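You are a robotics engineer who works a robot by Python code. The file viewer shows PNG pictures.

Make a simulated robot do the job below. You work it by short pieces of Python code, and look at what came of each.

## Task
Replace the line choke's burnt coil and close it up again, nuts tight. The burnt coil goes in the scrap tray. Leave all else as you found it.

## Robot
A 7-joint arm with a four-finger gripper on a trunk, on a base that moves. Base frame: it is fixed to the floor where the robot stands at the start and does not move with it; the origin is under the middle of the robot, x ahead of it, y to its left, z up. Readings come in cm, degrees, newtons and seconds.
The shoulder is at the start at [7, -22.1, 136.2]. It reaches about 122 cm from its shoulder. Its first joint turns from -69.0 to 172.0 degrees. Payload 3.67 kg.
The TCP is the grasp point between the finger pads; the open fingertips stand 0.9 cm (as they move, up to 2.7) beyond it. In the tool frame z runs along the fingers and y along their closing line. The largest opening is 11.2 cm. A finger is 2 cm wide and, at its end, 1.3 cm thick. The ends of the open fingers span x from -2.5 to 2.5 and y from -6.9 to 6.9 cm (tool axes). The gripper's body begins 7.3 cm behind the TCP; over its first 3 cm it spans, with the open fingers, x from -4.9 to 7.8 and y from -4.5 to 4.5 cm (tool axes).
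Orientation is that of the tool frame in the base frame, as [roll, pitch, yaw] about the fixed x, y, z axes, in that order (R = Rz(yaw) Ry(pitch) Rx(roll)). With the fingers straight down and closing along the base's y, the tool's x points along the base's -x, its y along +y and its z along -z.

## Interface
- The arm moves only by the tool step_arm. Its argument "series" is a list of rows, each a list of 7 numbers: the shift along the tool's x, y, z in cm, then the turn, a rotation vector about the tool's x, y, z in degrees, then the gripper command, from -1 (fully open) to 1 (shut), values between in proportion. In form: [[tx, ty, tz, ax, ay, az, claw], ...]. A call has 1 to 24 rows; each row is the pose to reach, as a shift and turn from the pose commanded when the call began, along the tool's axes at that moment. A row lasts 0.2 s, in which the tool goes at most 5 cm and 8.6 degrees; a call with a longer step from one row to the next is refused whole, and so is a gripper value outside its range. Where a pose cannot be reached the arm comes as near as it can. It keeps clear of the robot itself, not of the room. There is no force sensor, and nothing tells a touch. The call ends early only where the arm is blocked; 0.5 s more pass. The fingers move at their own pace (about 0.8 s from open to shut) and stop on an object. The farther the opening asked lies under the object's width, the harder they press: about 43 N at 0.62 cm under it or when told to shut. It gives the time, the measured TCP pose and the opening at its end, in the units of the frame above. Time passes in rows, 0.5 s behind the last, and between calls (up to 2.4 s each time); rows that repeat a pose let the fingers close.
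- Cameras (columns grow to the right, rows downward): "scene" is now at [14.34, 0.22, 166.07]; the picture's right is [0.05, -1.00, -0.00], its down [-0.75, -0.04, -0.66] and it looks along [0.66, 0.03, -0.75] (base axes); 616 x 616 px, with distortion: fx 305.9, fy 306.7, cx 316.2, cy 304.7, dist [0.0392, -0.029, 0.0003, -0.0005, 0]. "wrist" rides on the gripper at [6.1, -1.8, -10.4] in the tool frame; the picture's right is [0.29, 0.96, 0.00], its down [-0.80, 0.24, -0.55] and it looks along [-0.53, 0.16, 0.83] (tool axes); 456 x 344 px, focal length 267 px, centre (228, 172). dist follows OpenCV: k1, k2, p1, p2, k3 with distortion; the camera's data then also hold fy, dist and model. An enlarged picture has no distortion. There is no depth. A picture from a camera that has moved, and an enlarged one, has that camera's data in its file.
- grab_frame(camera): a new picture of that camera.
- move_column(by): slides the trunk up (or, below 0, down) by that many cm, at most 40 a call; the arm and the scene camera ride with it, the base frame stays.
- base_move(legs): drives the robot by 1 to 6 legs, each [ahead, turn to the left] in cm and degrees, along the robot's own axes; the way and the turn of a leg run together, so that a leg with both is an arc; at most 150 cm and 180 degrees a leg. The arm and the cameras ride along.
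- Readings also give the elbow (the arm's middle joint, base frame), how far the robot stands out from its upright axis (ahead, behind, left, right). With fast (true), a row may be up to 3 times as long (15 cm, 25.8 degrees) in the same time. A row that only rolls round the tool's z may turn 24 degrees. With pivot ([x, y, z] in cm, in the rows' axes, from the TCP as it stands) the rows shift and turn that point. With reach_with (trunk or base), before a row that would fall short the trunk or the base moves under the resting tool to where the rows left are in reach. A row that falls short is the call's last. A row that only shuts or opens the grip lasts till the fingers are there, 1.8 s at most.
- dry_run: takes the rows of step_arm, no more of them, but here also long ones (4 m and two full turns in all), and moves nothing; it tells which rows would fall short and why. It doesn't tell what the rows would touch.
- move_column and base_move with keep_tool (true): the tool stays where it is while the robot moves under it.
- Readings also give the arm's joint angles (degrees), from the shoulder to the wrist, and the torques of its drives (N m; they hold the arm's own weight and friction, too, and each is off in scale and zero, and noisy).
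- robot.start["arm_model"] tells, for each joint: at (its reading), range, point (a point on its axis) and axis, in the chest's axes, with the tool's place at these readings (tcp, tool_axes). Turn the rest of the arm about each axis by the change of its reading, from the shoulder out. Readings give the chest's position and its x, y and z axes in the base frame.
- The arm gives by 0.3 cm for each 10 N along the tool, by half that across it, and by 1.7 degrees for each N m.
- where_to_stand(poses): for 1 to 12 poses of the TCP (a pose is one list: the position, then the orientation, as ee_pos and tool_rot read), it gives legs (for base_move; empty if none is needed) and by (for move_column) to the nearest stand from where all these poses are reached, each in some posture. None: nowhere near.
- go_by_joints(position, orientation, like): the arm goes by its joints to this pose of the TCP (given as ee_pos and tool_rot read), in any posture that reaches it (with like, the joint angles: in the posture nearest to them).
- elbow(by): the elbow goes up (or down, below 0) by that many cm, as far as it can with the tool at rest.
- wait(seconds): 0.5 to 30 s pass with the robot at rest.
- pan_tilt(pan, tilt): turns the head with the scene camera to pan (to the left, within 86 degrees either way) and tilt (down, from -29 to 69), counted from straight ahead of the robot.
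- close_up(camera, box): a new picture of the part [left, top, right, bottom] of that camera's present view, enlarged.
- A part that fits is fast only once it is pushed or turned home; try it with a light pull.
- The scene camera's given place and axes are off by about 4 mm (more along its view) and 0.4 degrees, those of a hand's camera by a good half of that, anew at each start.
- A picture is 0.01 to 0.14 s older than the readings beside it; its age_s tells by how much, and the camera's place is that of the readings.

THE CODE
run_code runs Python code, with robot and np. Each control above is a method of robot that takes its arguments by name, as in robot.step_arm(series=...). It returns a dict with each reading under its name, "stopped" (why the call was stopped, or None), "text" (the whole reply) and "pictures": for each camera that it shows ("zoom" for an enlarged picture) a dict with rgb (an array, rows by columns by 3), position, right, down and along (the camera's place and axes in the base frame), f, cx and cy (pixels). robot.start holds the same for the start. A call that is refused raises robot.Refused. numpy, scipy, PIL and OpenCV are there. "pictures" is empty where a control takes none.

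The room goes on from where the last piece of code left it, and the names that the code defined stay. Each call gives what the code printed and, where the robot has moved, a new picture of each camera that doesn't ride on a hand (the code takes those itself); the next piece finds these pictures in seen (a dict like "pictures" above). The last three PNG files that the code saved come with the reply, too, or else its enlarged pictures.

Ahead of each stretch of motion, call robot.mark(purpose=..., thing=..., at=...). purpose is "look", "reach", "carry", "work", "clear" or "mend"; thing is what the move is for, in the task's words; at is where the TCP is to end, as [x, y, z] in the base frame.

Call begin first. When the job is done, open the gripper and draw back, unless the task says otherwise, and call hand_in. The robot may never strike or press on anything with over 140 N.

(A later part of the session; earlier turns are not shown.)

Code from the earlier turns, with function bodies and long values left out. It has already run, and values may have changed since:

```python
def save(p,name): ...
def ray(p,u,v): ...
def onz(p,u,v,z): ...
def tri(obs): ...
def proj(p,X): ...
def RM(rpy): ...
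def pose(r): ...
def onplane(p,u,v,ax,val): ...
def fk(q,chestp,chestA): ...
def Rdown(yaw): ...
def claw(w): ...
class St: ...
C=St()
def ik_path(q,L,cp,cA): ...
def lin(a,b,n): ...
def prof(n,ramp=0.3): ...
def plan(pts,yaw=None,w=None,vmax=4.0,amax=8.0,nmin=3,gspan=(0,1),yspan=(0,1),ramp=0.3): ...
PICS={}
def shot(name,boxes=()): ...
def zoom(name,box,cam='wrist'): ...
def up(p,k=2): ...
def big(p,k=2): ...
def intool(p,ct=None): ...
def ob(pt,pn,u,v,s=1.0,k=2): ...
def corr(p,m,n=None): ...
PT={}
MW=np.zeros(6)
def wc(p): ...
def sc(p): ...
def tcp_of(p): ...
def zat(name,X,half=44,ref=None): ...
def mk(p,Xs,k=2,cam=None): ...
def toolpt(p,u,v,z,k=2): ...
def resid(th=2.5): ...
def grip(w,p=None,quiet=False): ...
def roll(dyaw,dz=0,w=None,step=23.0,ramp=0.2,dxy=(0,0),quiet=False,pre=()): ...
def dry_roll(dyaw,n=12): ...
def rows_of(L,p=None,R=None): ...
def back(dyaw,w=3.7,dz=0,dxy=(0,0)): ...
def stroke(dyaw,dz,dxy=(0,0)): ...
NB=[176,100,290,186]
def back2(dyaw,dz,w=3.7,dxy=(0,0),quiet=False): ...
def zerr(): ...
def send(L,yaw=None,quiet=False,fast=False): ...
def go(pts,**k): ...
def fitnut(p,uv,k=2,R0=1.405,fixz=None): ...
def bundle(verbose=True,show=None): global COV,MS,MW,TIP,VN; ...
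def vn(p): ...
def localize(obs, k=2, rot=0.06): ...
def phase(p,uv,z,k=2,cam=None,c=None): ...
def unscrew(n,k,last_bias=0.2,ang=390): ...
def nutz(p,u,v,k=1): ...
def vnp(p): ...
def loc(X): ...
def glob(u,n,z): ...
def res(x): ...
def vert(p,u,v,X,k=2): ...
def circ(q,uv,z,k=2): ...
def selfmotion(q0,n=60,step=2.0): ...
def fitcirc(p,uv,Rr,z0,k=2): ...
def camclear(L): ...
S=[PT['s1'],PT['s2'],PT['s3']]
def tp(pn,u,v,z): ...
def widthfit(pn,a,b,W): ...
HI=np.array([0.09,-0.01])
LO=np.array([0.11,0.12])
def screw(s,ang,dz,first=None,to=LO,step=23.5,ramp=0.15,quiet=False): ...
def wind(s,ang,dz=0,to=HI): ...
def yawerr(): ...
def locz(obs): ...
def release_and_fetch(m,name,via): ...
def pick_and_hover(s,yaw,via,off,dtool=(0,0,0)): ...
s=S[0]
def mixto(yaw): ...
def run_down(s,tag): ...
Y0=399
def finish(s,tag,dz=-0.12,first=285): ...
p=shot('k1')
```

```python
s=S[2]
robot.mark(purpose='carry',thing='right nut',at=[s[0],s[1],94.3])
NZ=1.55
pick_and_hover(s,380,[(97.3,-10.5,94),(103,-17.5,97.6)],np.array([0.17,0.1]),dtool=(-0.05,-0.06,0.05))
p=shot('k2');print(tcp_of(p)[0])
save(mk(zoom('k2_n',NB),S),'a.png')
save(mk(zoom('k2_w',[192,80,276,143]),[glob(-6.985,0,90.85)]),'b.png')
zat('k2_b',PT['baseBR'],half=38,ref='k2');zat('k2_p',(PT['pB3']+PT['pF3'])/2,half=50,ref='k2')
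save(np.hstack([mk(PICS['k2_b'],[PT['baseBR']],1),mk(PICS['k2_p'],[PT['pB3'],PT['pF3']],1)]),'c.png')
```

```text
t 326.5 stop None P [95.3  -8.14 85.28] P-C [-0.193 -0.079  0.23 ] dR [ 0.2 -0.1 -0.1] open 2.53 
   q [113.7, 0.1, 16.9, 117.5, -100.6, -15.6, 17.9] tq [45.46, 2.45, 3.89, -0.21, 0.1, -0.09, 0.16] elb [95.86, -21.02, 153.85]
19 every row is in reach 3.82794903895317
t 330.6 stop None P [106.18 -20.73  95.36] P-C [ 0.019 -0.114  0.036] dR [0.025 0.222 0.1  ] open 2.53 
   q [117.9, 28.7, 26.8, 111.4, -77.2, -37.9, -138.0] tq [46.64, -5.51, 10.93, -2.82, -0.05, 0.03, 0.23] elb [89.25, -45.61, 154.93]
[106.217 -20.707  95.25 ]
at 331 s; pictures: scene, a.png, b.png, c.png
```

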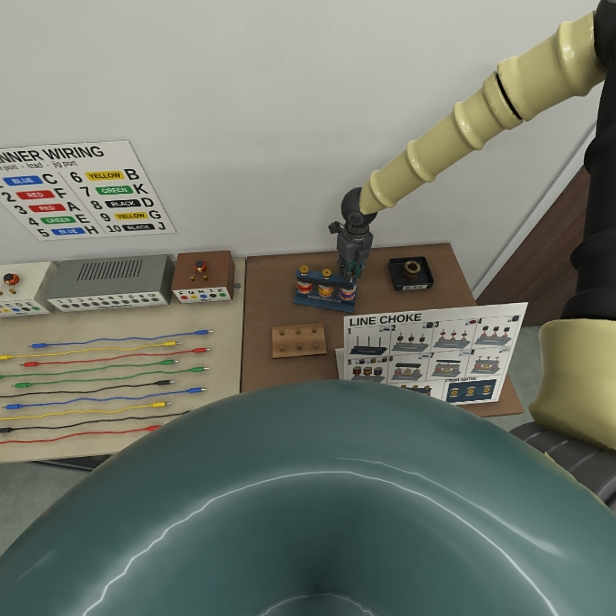

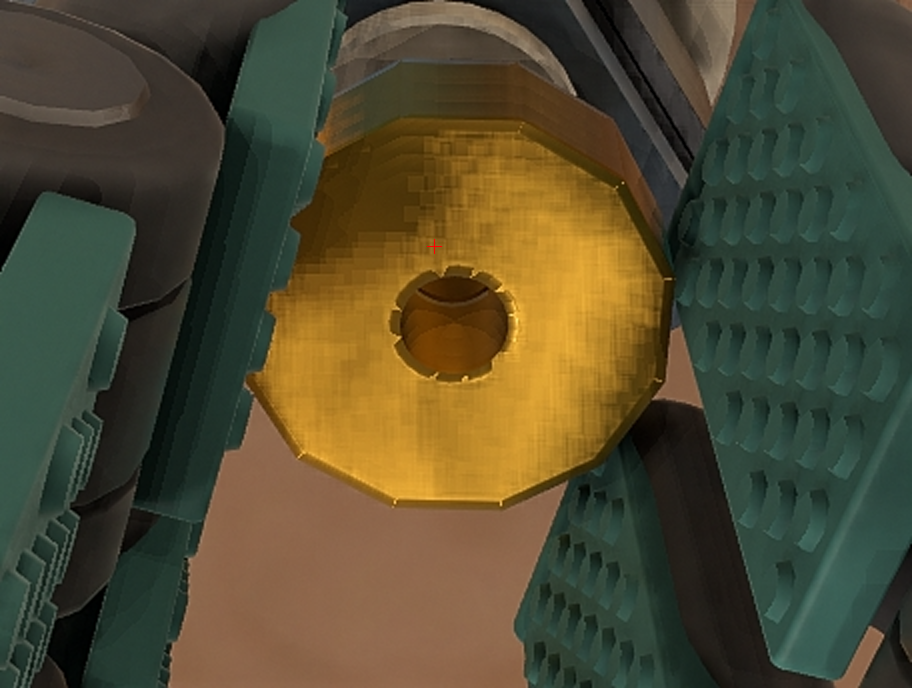

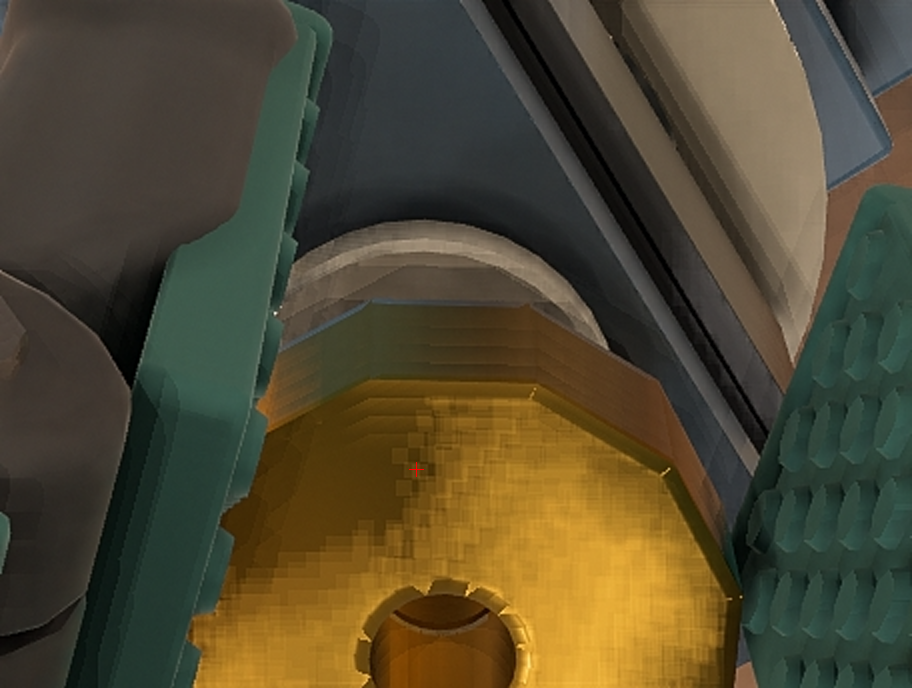

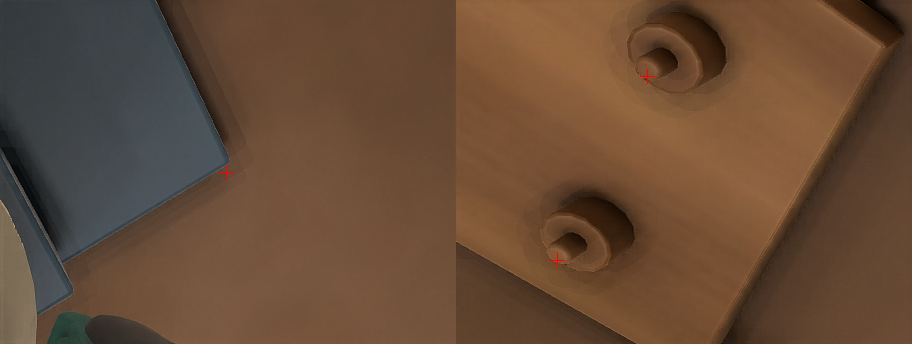

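```python
P,R,n=localize([('baseBR','k2_b',230*2,162*2),('pB3','k2_p',(648-456)*2,68*2),('pF3','k2_p',(558-456)*2,254*2),('qB3','k2_p',(665-456)*2,57*2),('qF3','k2_p',(576-456)*2,241*2)])
c=circ(corr(PICS['k2_w'],MW,n),[(290,285),(350,248),(420,237),(500,253),(560,293),(600,345)],90.8);print('washer',c,c[:2]-s[:2])
x,e=fitnut(PICS['k2_n'],[(400,116),(523,121),(624,181),(675,278),(666,380),(602,466),(503,509),(392,506),(298,459)]);print(x,e,nutz(PICS['k2_n'],455,324,2))
NZ=(x[2]-0.04+nutz(PICS['k2_n'],455,324,2)[2])/2;NX=x[0]/2
nb=P+R@[NX,0,NZ+1.55];miss=s-nb;print('miss',miss)
d=np.array([miss[0],miss[1],0]);assert np.abs(d).max()<0.3
ztop=P[2]-NZ
L=[(C.p+d*0.6,C.R,1.),(C.p+d,C.R,1.)]+[(C.p+d+np.array([0,0,92.8-ztop])*k,C.R,1.) for k in(0.1,0.35,0.65,0.9,1)]
send(L);print(zerr())
save(mk(zoom('k3_n',NB),S),'a.png')
```

```text
loc [-0.123 -0.051  0.032 -0.01   0.044  0.02 ] max res 1.7561338348594164 P [106.088 -20.762  95.287] P-C [-0.073 -0.145 -0.037]
washer [106.03  -20.669   1.065] [0.038 0.047]
[ 0.032 -0.005  1.723 -0.282] 0.7836560340219307 [0.003 0.009 1.797]
miss [-0.089  0.039 -0.073]
t 332.1 stop None P [105.95 -20.61  95.  ] P-C [-0.123 -0.032  0.423] dR [-0.034  0.094 -0.   ] open 2.53 
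   q [117.6, 28.3, 26.4, 111.4, -77.8, -37.3, -137.2] tq [43.61, -5.47, 10.66, -1.84, 0.26, 0.26, 0.22] elb [89.17, -45.44, 154.76]
0.3564007436807515
at 332 s; pictures: scene, a.png
```

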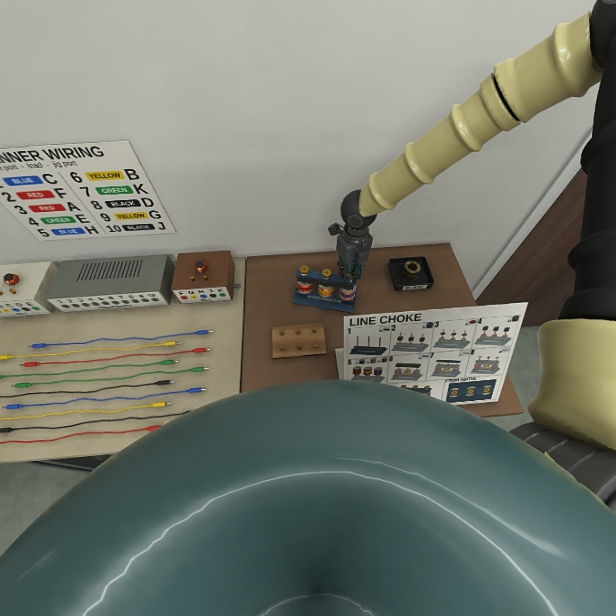

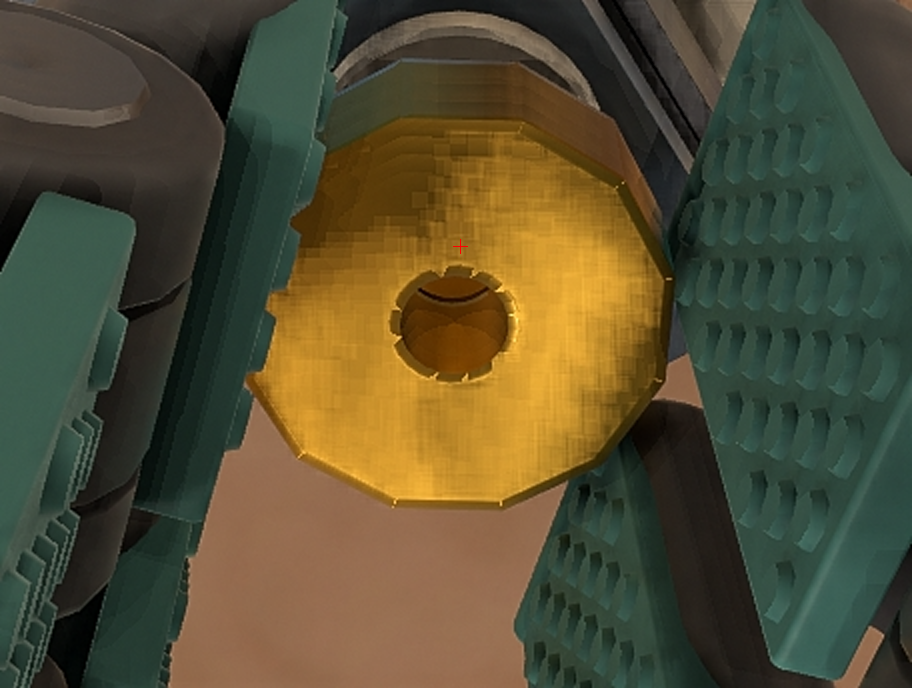

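```python
p=shot('k3')
zat('k3_b',PT['baseBR'],half=38,ref='k3');zat('k3_p',(PT['pB3']+PT['pF3'])/2,half=50,ref='k3')
save(mk(PICS['k3_b'],[PT['baseBR']]),'a.png');save(mk(PICS['k3_p'],[PT['pB3'],PT['pF3']]),'b.png')
save(mk(zoom('k3_w',[192,80,276,143]),[glob(-6.985,0,90.85)]),'c.png')
```

```text
at 332 s; pictures: a.png, b.png, c.png
```

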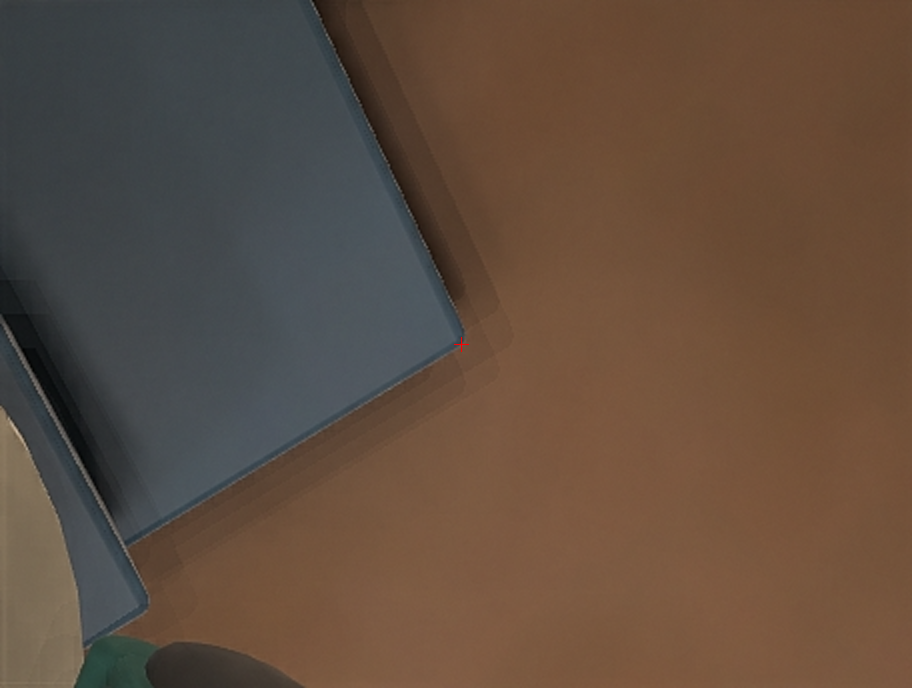

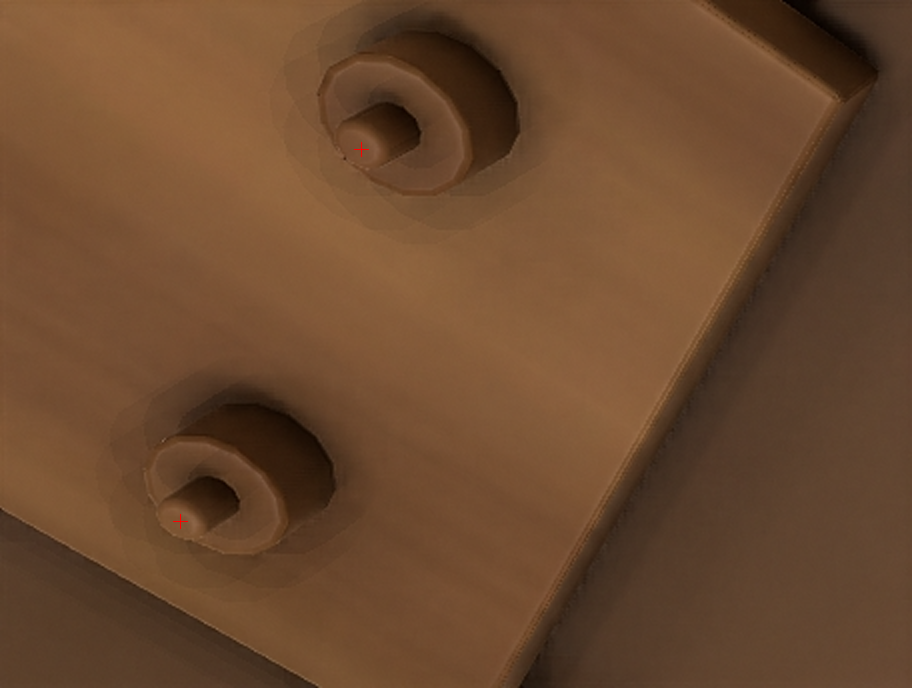

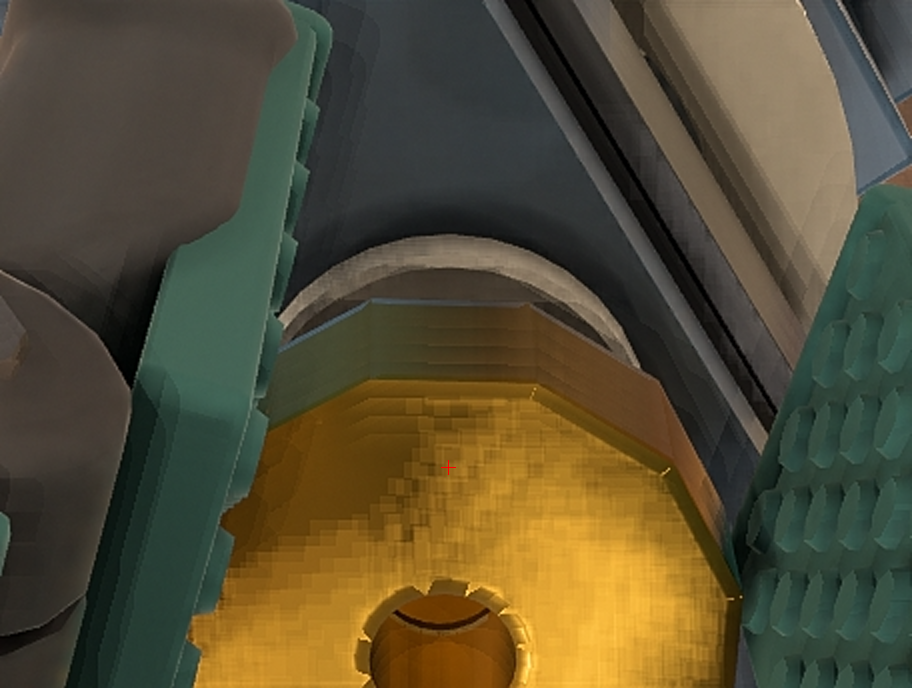

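```python
P,R,n=localize([('baseBR','k3_b',466,343),('pB3','k3_p',358,143),('pF3','k3_p',179,520),('qB3','k3_p',394,124),('qF3','k3_p',217,494)])
c=circ(corr(PICS['k3_w'],MW,n),[(290,320),(360,270),(450,252),(530,268),(590,305),(630,357)],90.8);print('washer',c,c[:2]-s[:2])
nb=P+R@[NX,0,NZ+1.55];print('nut bottom',nb,'miss',s-nb, 'in tool',R.T@(s-nb))
save(np.hstack([big(PICS[k])[0:420,300:620] for k in('I_n','H_n','k3_n')]),'a.png')
```

```text
loc [-0.033 -0.005 -0.03   0.014  0.019  0.046] max res 1.0369586548306606 P [105.929 -20.669  94.838] P-C [-0.144 -0.092  0.261]
washer [106.008 -20.663   1.088] [0.016 0.053]
nut bottom [105.931 -20.671  91.548] miss [ 0.06  -0.045  0.376] in tool [ 0.039  0.063 -0.376]
at 332 s; pictures: a.png
```

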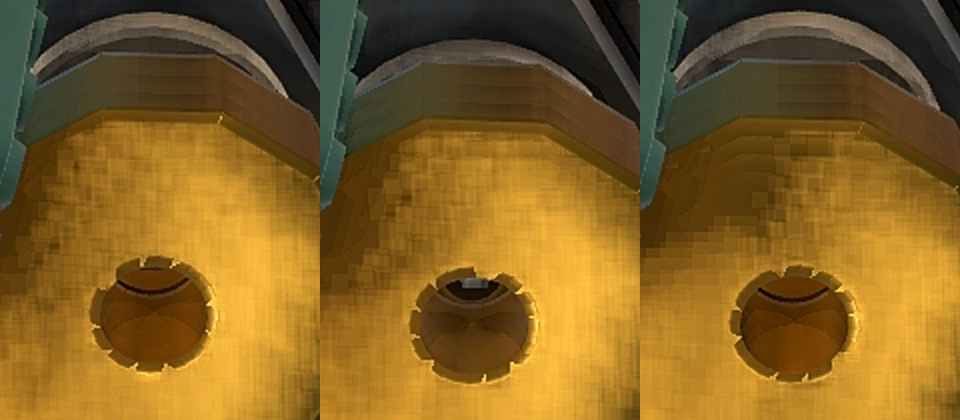

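```python
robot.mark(purpose='mend',thing='right nut',at=[s[0],s[1],94.55])
d=np.array([0.08,-0.08,0]);p0=C.p.copy()
send([(p0+d*0.6+[0,0,0.2],C.R,1.),(p0+d+[0,0,0.2],C.R,1.),(p0+d+[0,0,0.1],C.R,1.),(p0+d+[0,0,-0.02],C.R,1.)]);print(zerr())
save(mk(zoom('k4_n',NB),S),'a.png')
```

```text
t 333.2 stop None P [106.03 -20.72  94.55] P-C [-0.123 -0.062 -0.007] dR [ 0.12   0.256 -0.   ] open 2.53 
   q [117.4, 28.4, 26.4, 111.2, -77.7, -37.2, -137.6] tq [46.12, -4.72, 11.15, -3.17, 0.05, -0.06, 0.18] elb [89.55, -45.26, 154.88]
0.017802102812765952
at 333 s; pictures: scene, a.png
```

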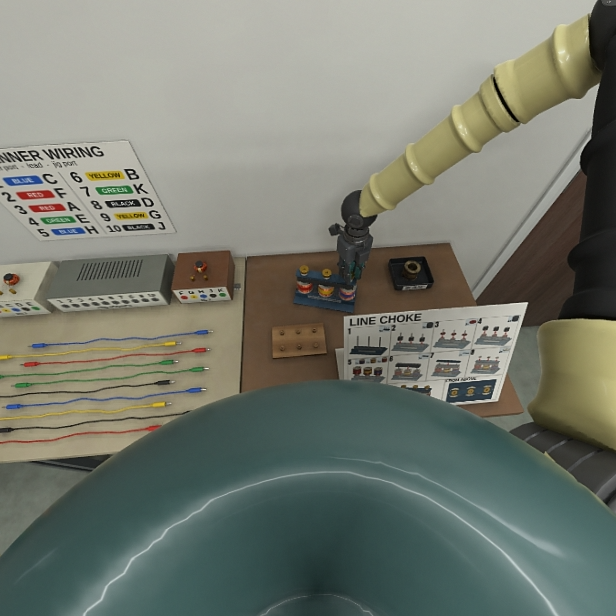

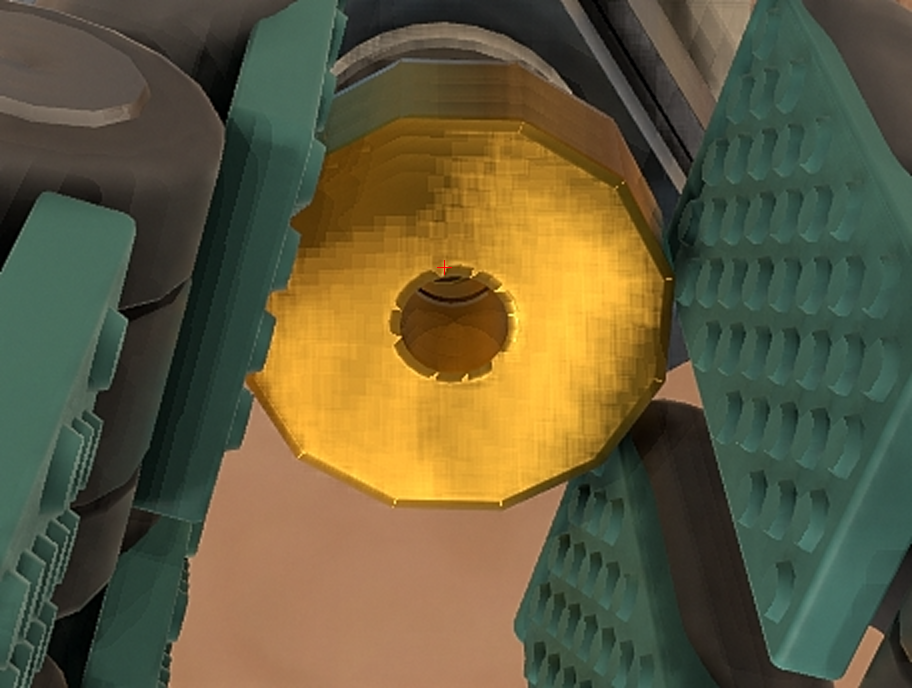

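```python
robot.mark(purpose='work',thing='right nut',at=[s[0],s[1],93.9])
print(dry_roll(-390));Y0=380
r=screw(s,390,-0.11,first=[*(s[:2]+HI+[0.03,0.03]),C.p[2]-0.16]);print('zerr',zerr());zoom('l1',NB)
for i in (2,3):
    assert r['joint torques'][6]<0.42
    wind(s,390,dz=-0.2 if i==2 else 0.0);r=screw(s,390,-0.11);print('zerr',zerr());zoom('l%d'%i,NB)
save(np.hstack([big(PICS['l%d'%k])[200:500,300:620] for k in(1,2,3)]),'a.png')
```

```text
every row is in reach
t 337.7 stop None P [105.95 -20.74  94.3 ] P-C [-0.151 -0.144  0.013] dR [ 0.081 -0.116 -0.2  ] open 2.49 
   q [123.0, -16.1, -11.0, 111.3, 57.3, -21.4, 142.4] tq [49.27, 4.28, -5.9, -6.48, 0.23, 0.0, 0.25] elb [90.51, -8.23, 160.56]
zerr 0.014250502099940832
t 346.8 stop None P [106.05 -20.65  94.08] P-C [-0.051 -0.054  0.103] dR [-0.133 -0.179 -0.1  ] open 2.52 
   q [122.8, -15.0, -10.1, 111.1, 55.1, -20.2, 144.0] tq [47.62, 2.56, -4.01, -4.79, 0.16, -0.35, -0.01] elb [90.89, -9.42, 160.51]
zerr 0.05387961977051248
t 356.4 stop None P [105.99 -20.74  93.98] P-C [-0.111 -0.144  0.113] dR [ 0.098 -0.018 -0.2  ] open 2.53 
   q [123.0, -14.3, -9.6, 111.1, 53.8, -19.8, 144.9] tq [49.06, 3.84, -4.18, -7.32, 0.45, -0.03, 0.21] elb [90.96, -9.58, 160.72]
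zerr 0.06516622034845909
at 356 s; pictures: scene, a.png
```

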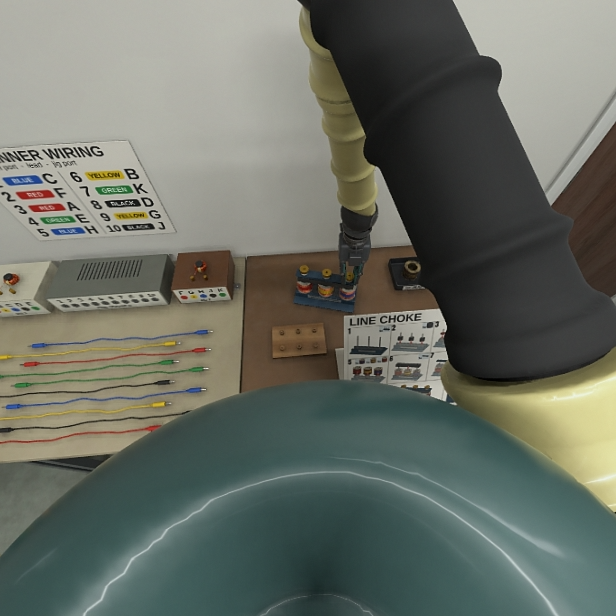

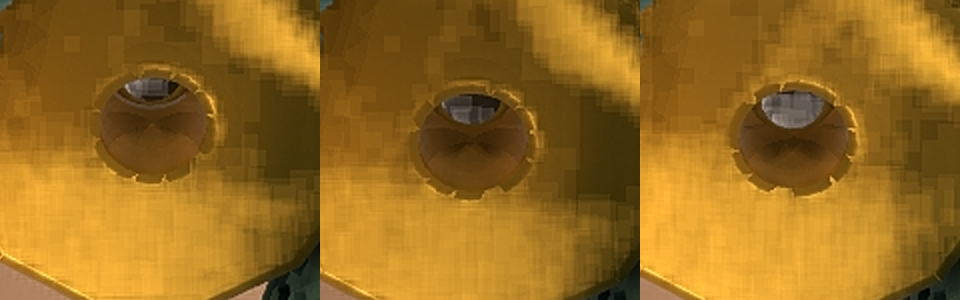

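```python
finish(s,'m',dz=-0.05,first=315)
```

```text
t 365.3 stop None P [105.98 -20.71  93.8 ] P-C [-0.118 -0.089  0.063] dR [-0.349 -0.28   0.501] open 2.52 
   q [123.7, -4.6, -1.8, 111.1, 16.9, -13.0, 100.8] tq [45.52, 1.78, -0.53, -3.62, 0.56, -0.59, 0.64] elb [91.94, -17.92, 161.68]
315 net torque 0.44 yawerr 0.5006955932214864
t 366.4 stop None P [105.99 -20.71  93.82] P-C [-0.109 -0.099  0.083] dR [-0.083 -0.056  0.4  ] open 2.52 
   q [123.6, -7.8, -4.3, 111.1, 32.4, -14.6, 118.1] tq [46.82, 3.25, -0.79, -4.19, 0.6, -0.81, 0.57] elb [91.53, -15.31, 161.83]
346 net torque 0.36999999999999994 yawerr 0.3999998984606782
t 367.6 stop None P [106.01 -20.7   93.83] P-C [-0.091 -0.101  0.093] dR [-0.303 -0.091  0.5  ] open 2.53 
   q [123.0, -12.3, -7.8, 111.0, 47.6, -17.7, 141.4] tq [47.26, 3.04, -3.19, -4.6, 0.24, -0.64, 0.29] elb [91.21, -11.57, 160.61]
382 net torque 0.08999999999999997 yawerr 0.49973693137025016
t 368.3 stop None P [105.99 -20.71  93.84] P-C [-0.111 -0.114  0.103] dR [-0.082  0.115  1.   ] open 2.53 
   q [122.8, -13.3, -8.8, 110.9, 50.8, -18.9, 146.2] tq [48.0, 4.12, -3.37, -3.85, 0.54, -0.78, 0.7] elb [90.87, -10.69, 161.12]
390 net torque 0.49999999999999994 yawerr 1.000086758761948
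stroke used up
at 368 s; pictures: scene, b.png, c.png
```

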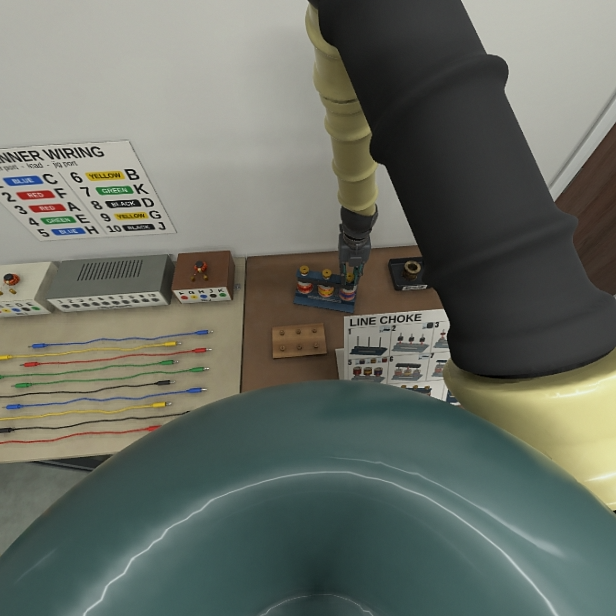

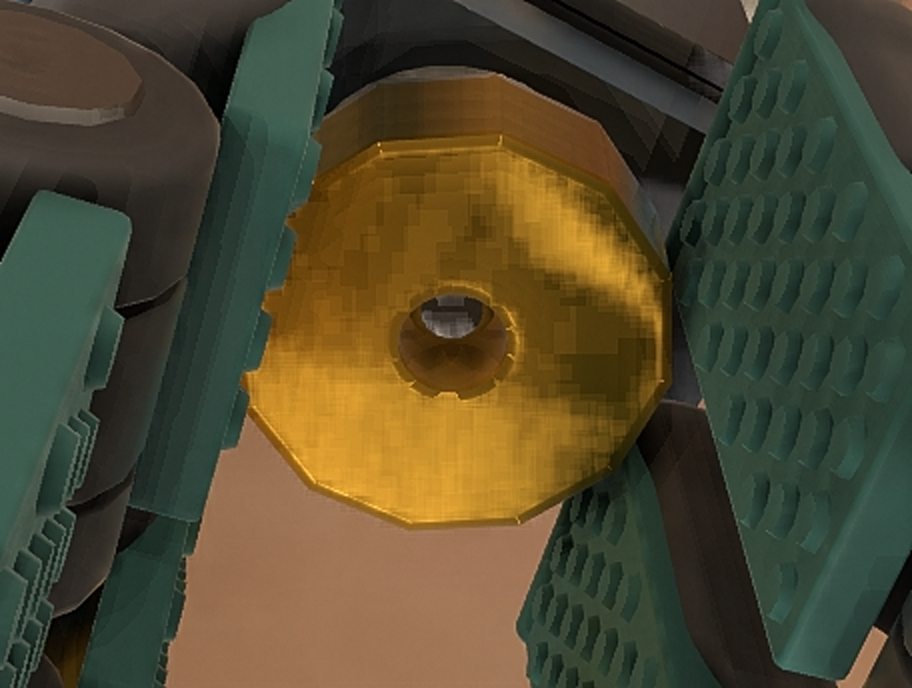

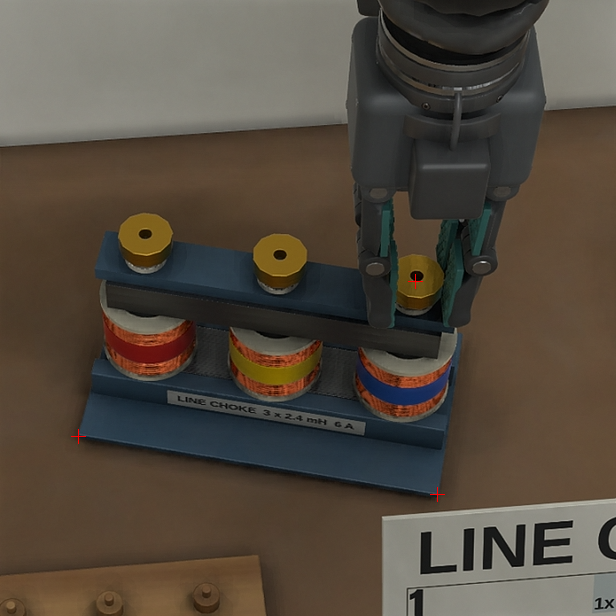

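```python
save(np.vstack([np.hstack([PICS['m315']['rgb'],PICS['m346']['rgb']]),np.hstack([PICS['m382']['rgb'],PICS['m390']['rgb']])]),'a.png')
save(np.vstack([np.hstack([PICS['j285']['rgb'],PICS['j330']['rgb']]),np.hstack([PICS['j353']['rgb'],PICS['j367']['rgb']])]),'b.png')
save(np.hstack([big(PICS[k],3)[380:650,540:820] for k in('m390','j367','g5_1515')]+[big(PICS['P_n'],3)[380:650,540:820]]),'c.png')
```

```text
at 368 s; pictures: a.png, b.png, c.png
```

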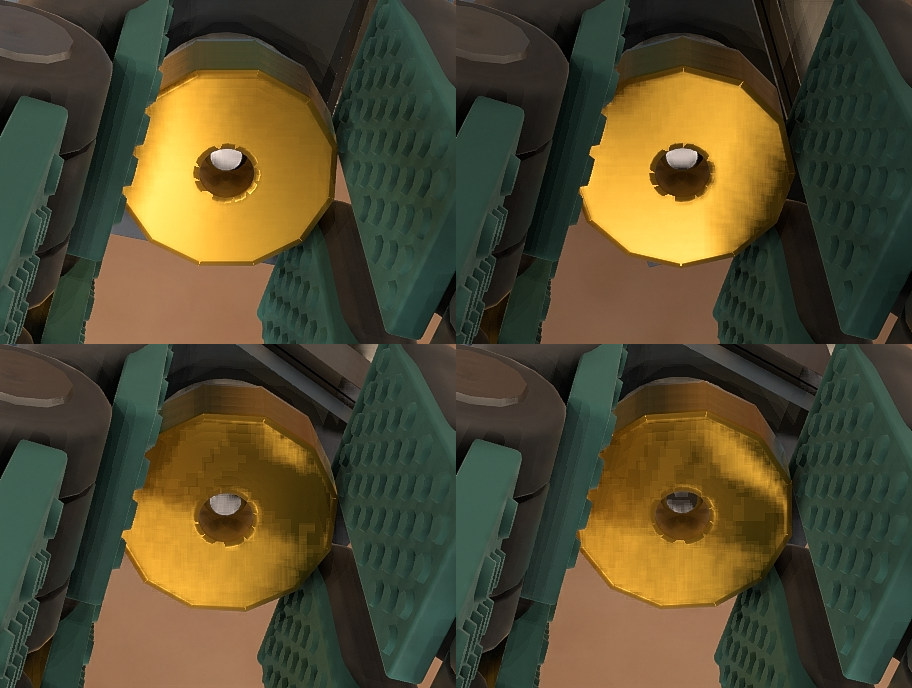

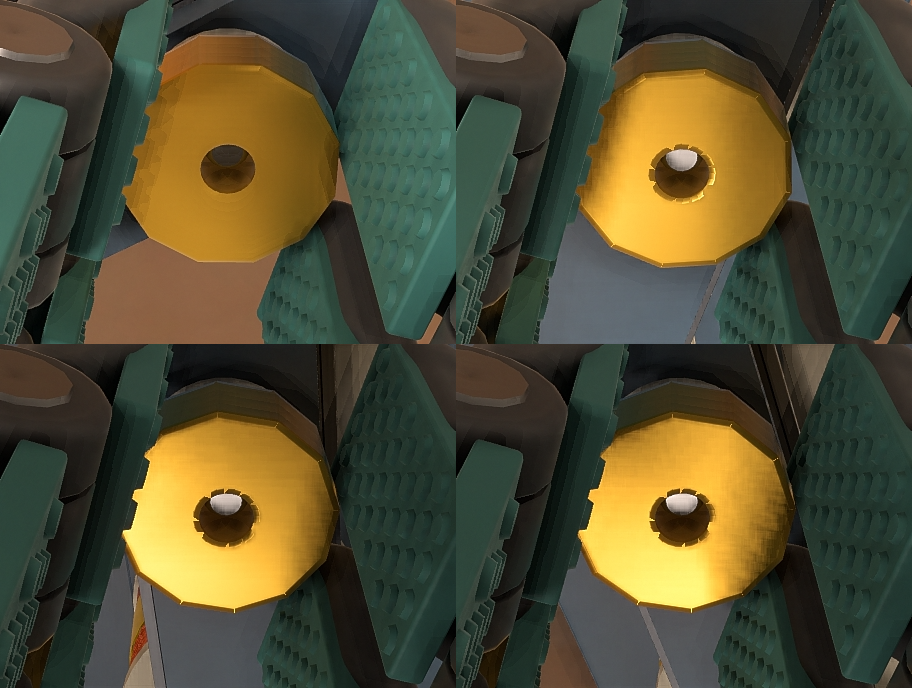

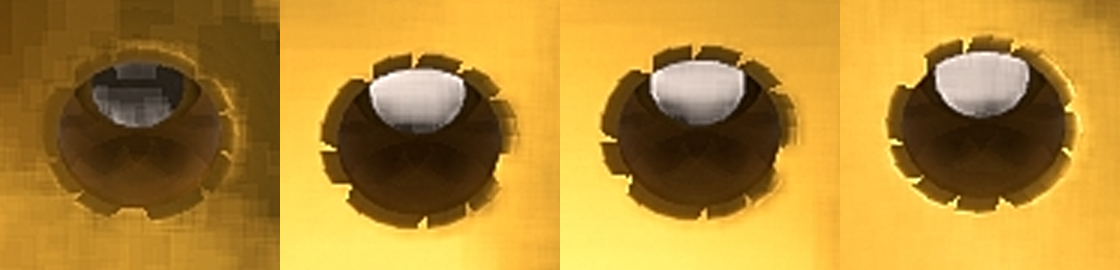

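```python
robot.mark(purpose='clear',thing='right nut',at=[105,-28,108])
send([(C.p,Rdown(C.yaw+1.0),claw(2.7)),(C.p,Rdown(C.yaw+1.0),claw(4.2))],C.yaw+1.0,quiet=True)
path=[C.p+[0,0,3.5],(105.8,-23,103),(105,-30,108)]
kw=dict(yaw=60,w=11.2,yspan=(0.25,1),gspan=(0.3,0.9),vmax=3,amax=8.4)
L,Y=plan(path,**kw);t=robot.dry_run(series=rows_of(L))['text'];print(len(L),t,camclear(L));assert t.startswith('every') and camclear(L)>3
go(path,**kw)
save(mk(zoom('z_c',[288,255,362,329],'scene'),[PT[k] for k in('n1','n2','n3','baseFR')],1,sc),'a.png')
save(zoom('z_t',[255,225,455,385],'scene'),'b.png')
p=shot('z');save(up(p),'c.png')
```

```text
14 every row is in reach 15.528552703705488
t 372.1 stop None P [105.   -29.9  108.19] P-C [-0.    0.1   0.19] dR [0.187 0.123 0.   ] open 11.17 
   q [138.7, 0.3, -9.3, 116.1, 15.0, -23.8, 99.0] tq [41.51, -1.59, -1.79, -7.89, 0.04, 0.02, 0.29] elb [83.43, -23.15, 172.78]
at 372 s; pictures: scene, a.png, b.png, c.png
```

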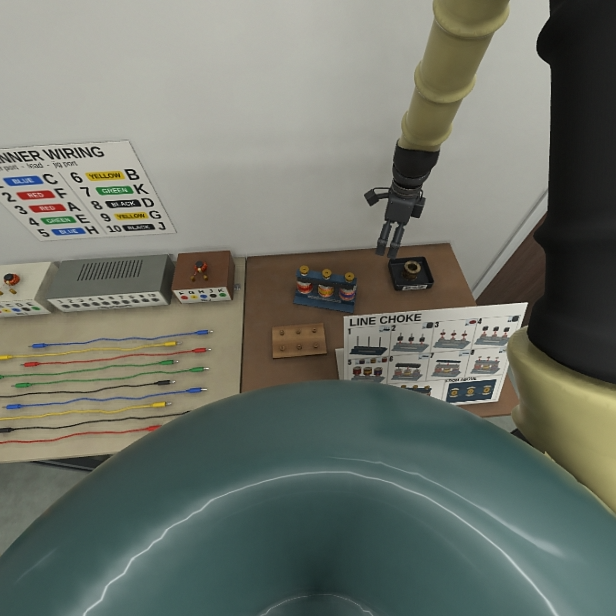

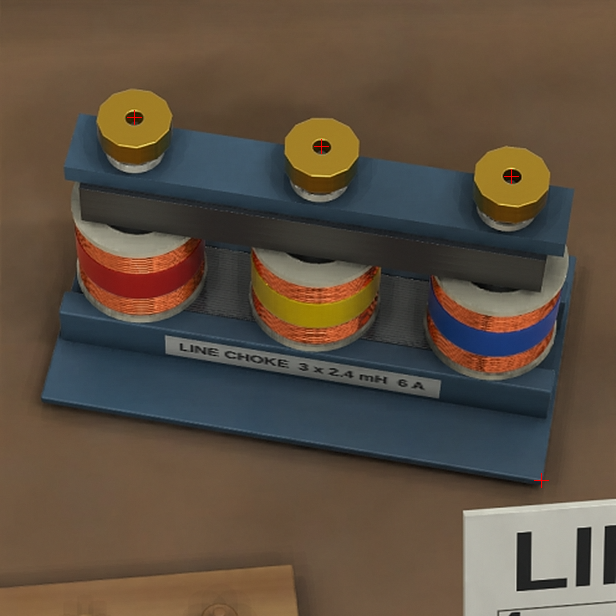

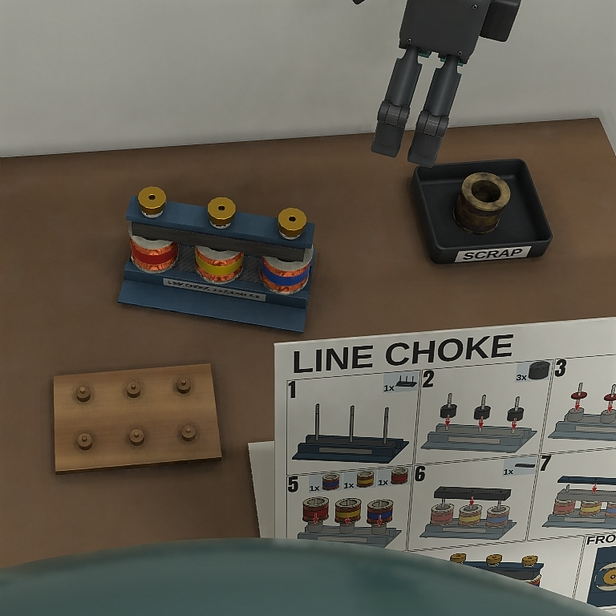

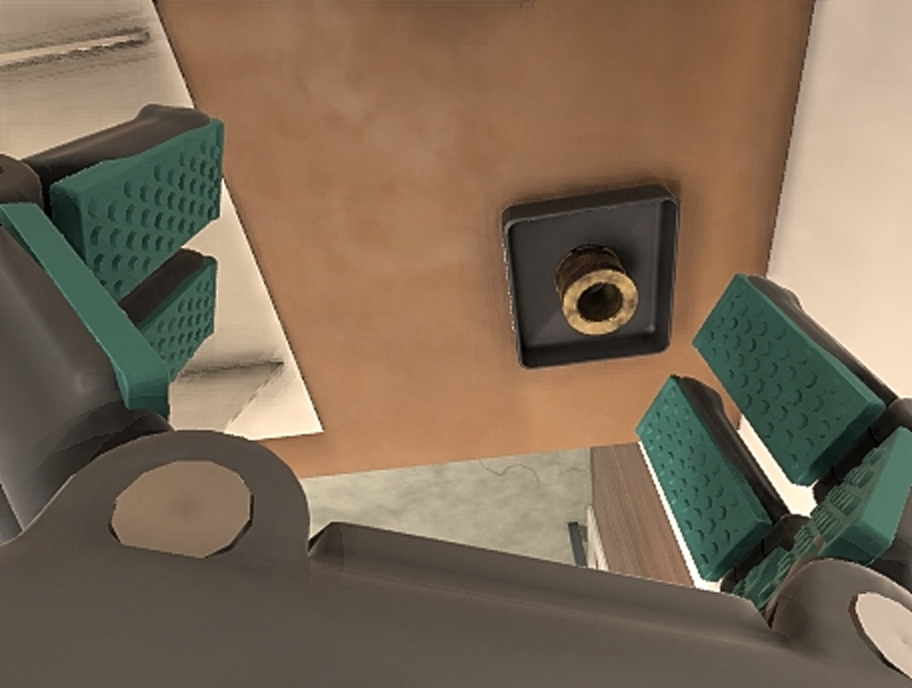

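Request:
hand_in()

```text
Handed in.
```

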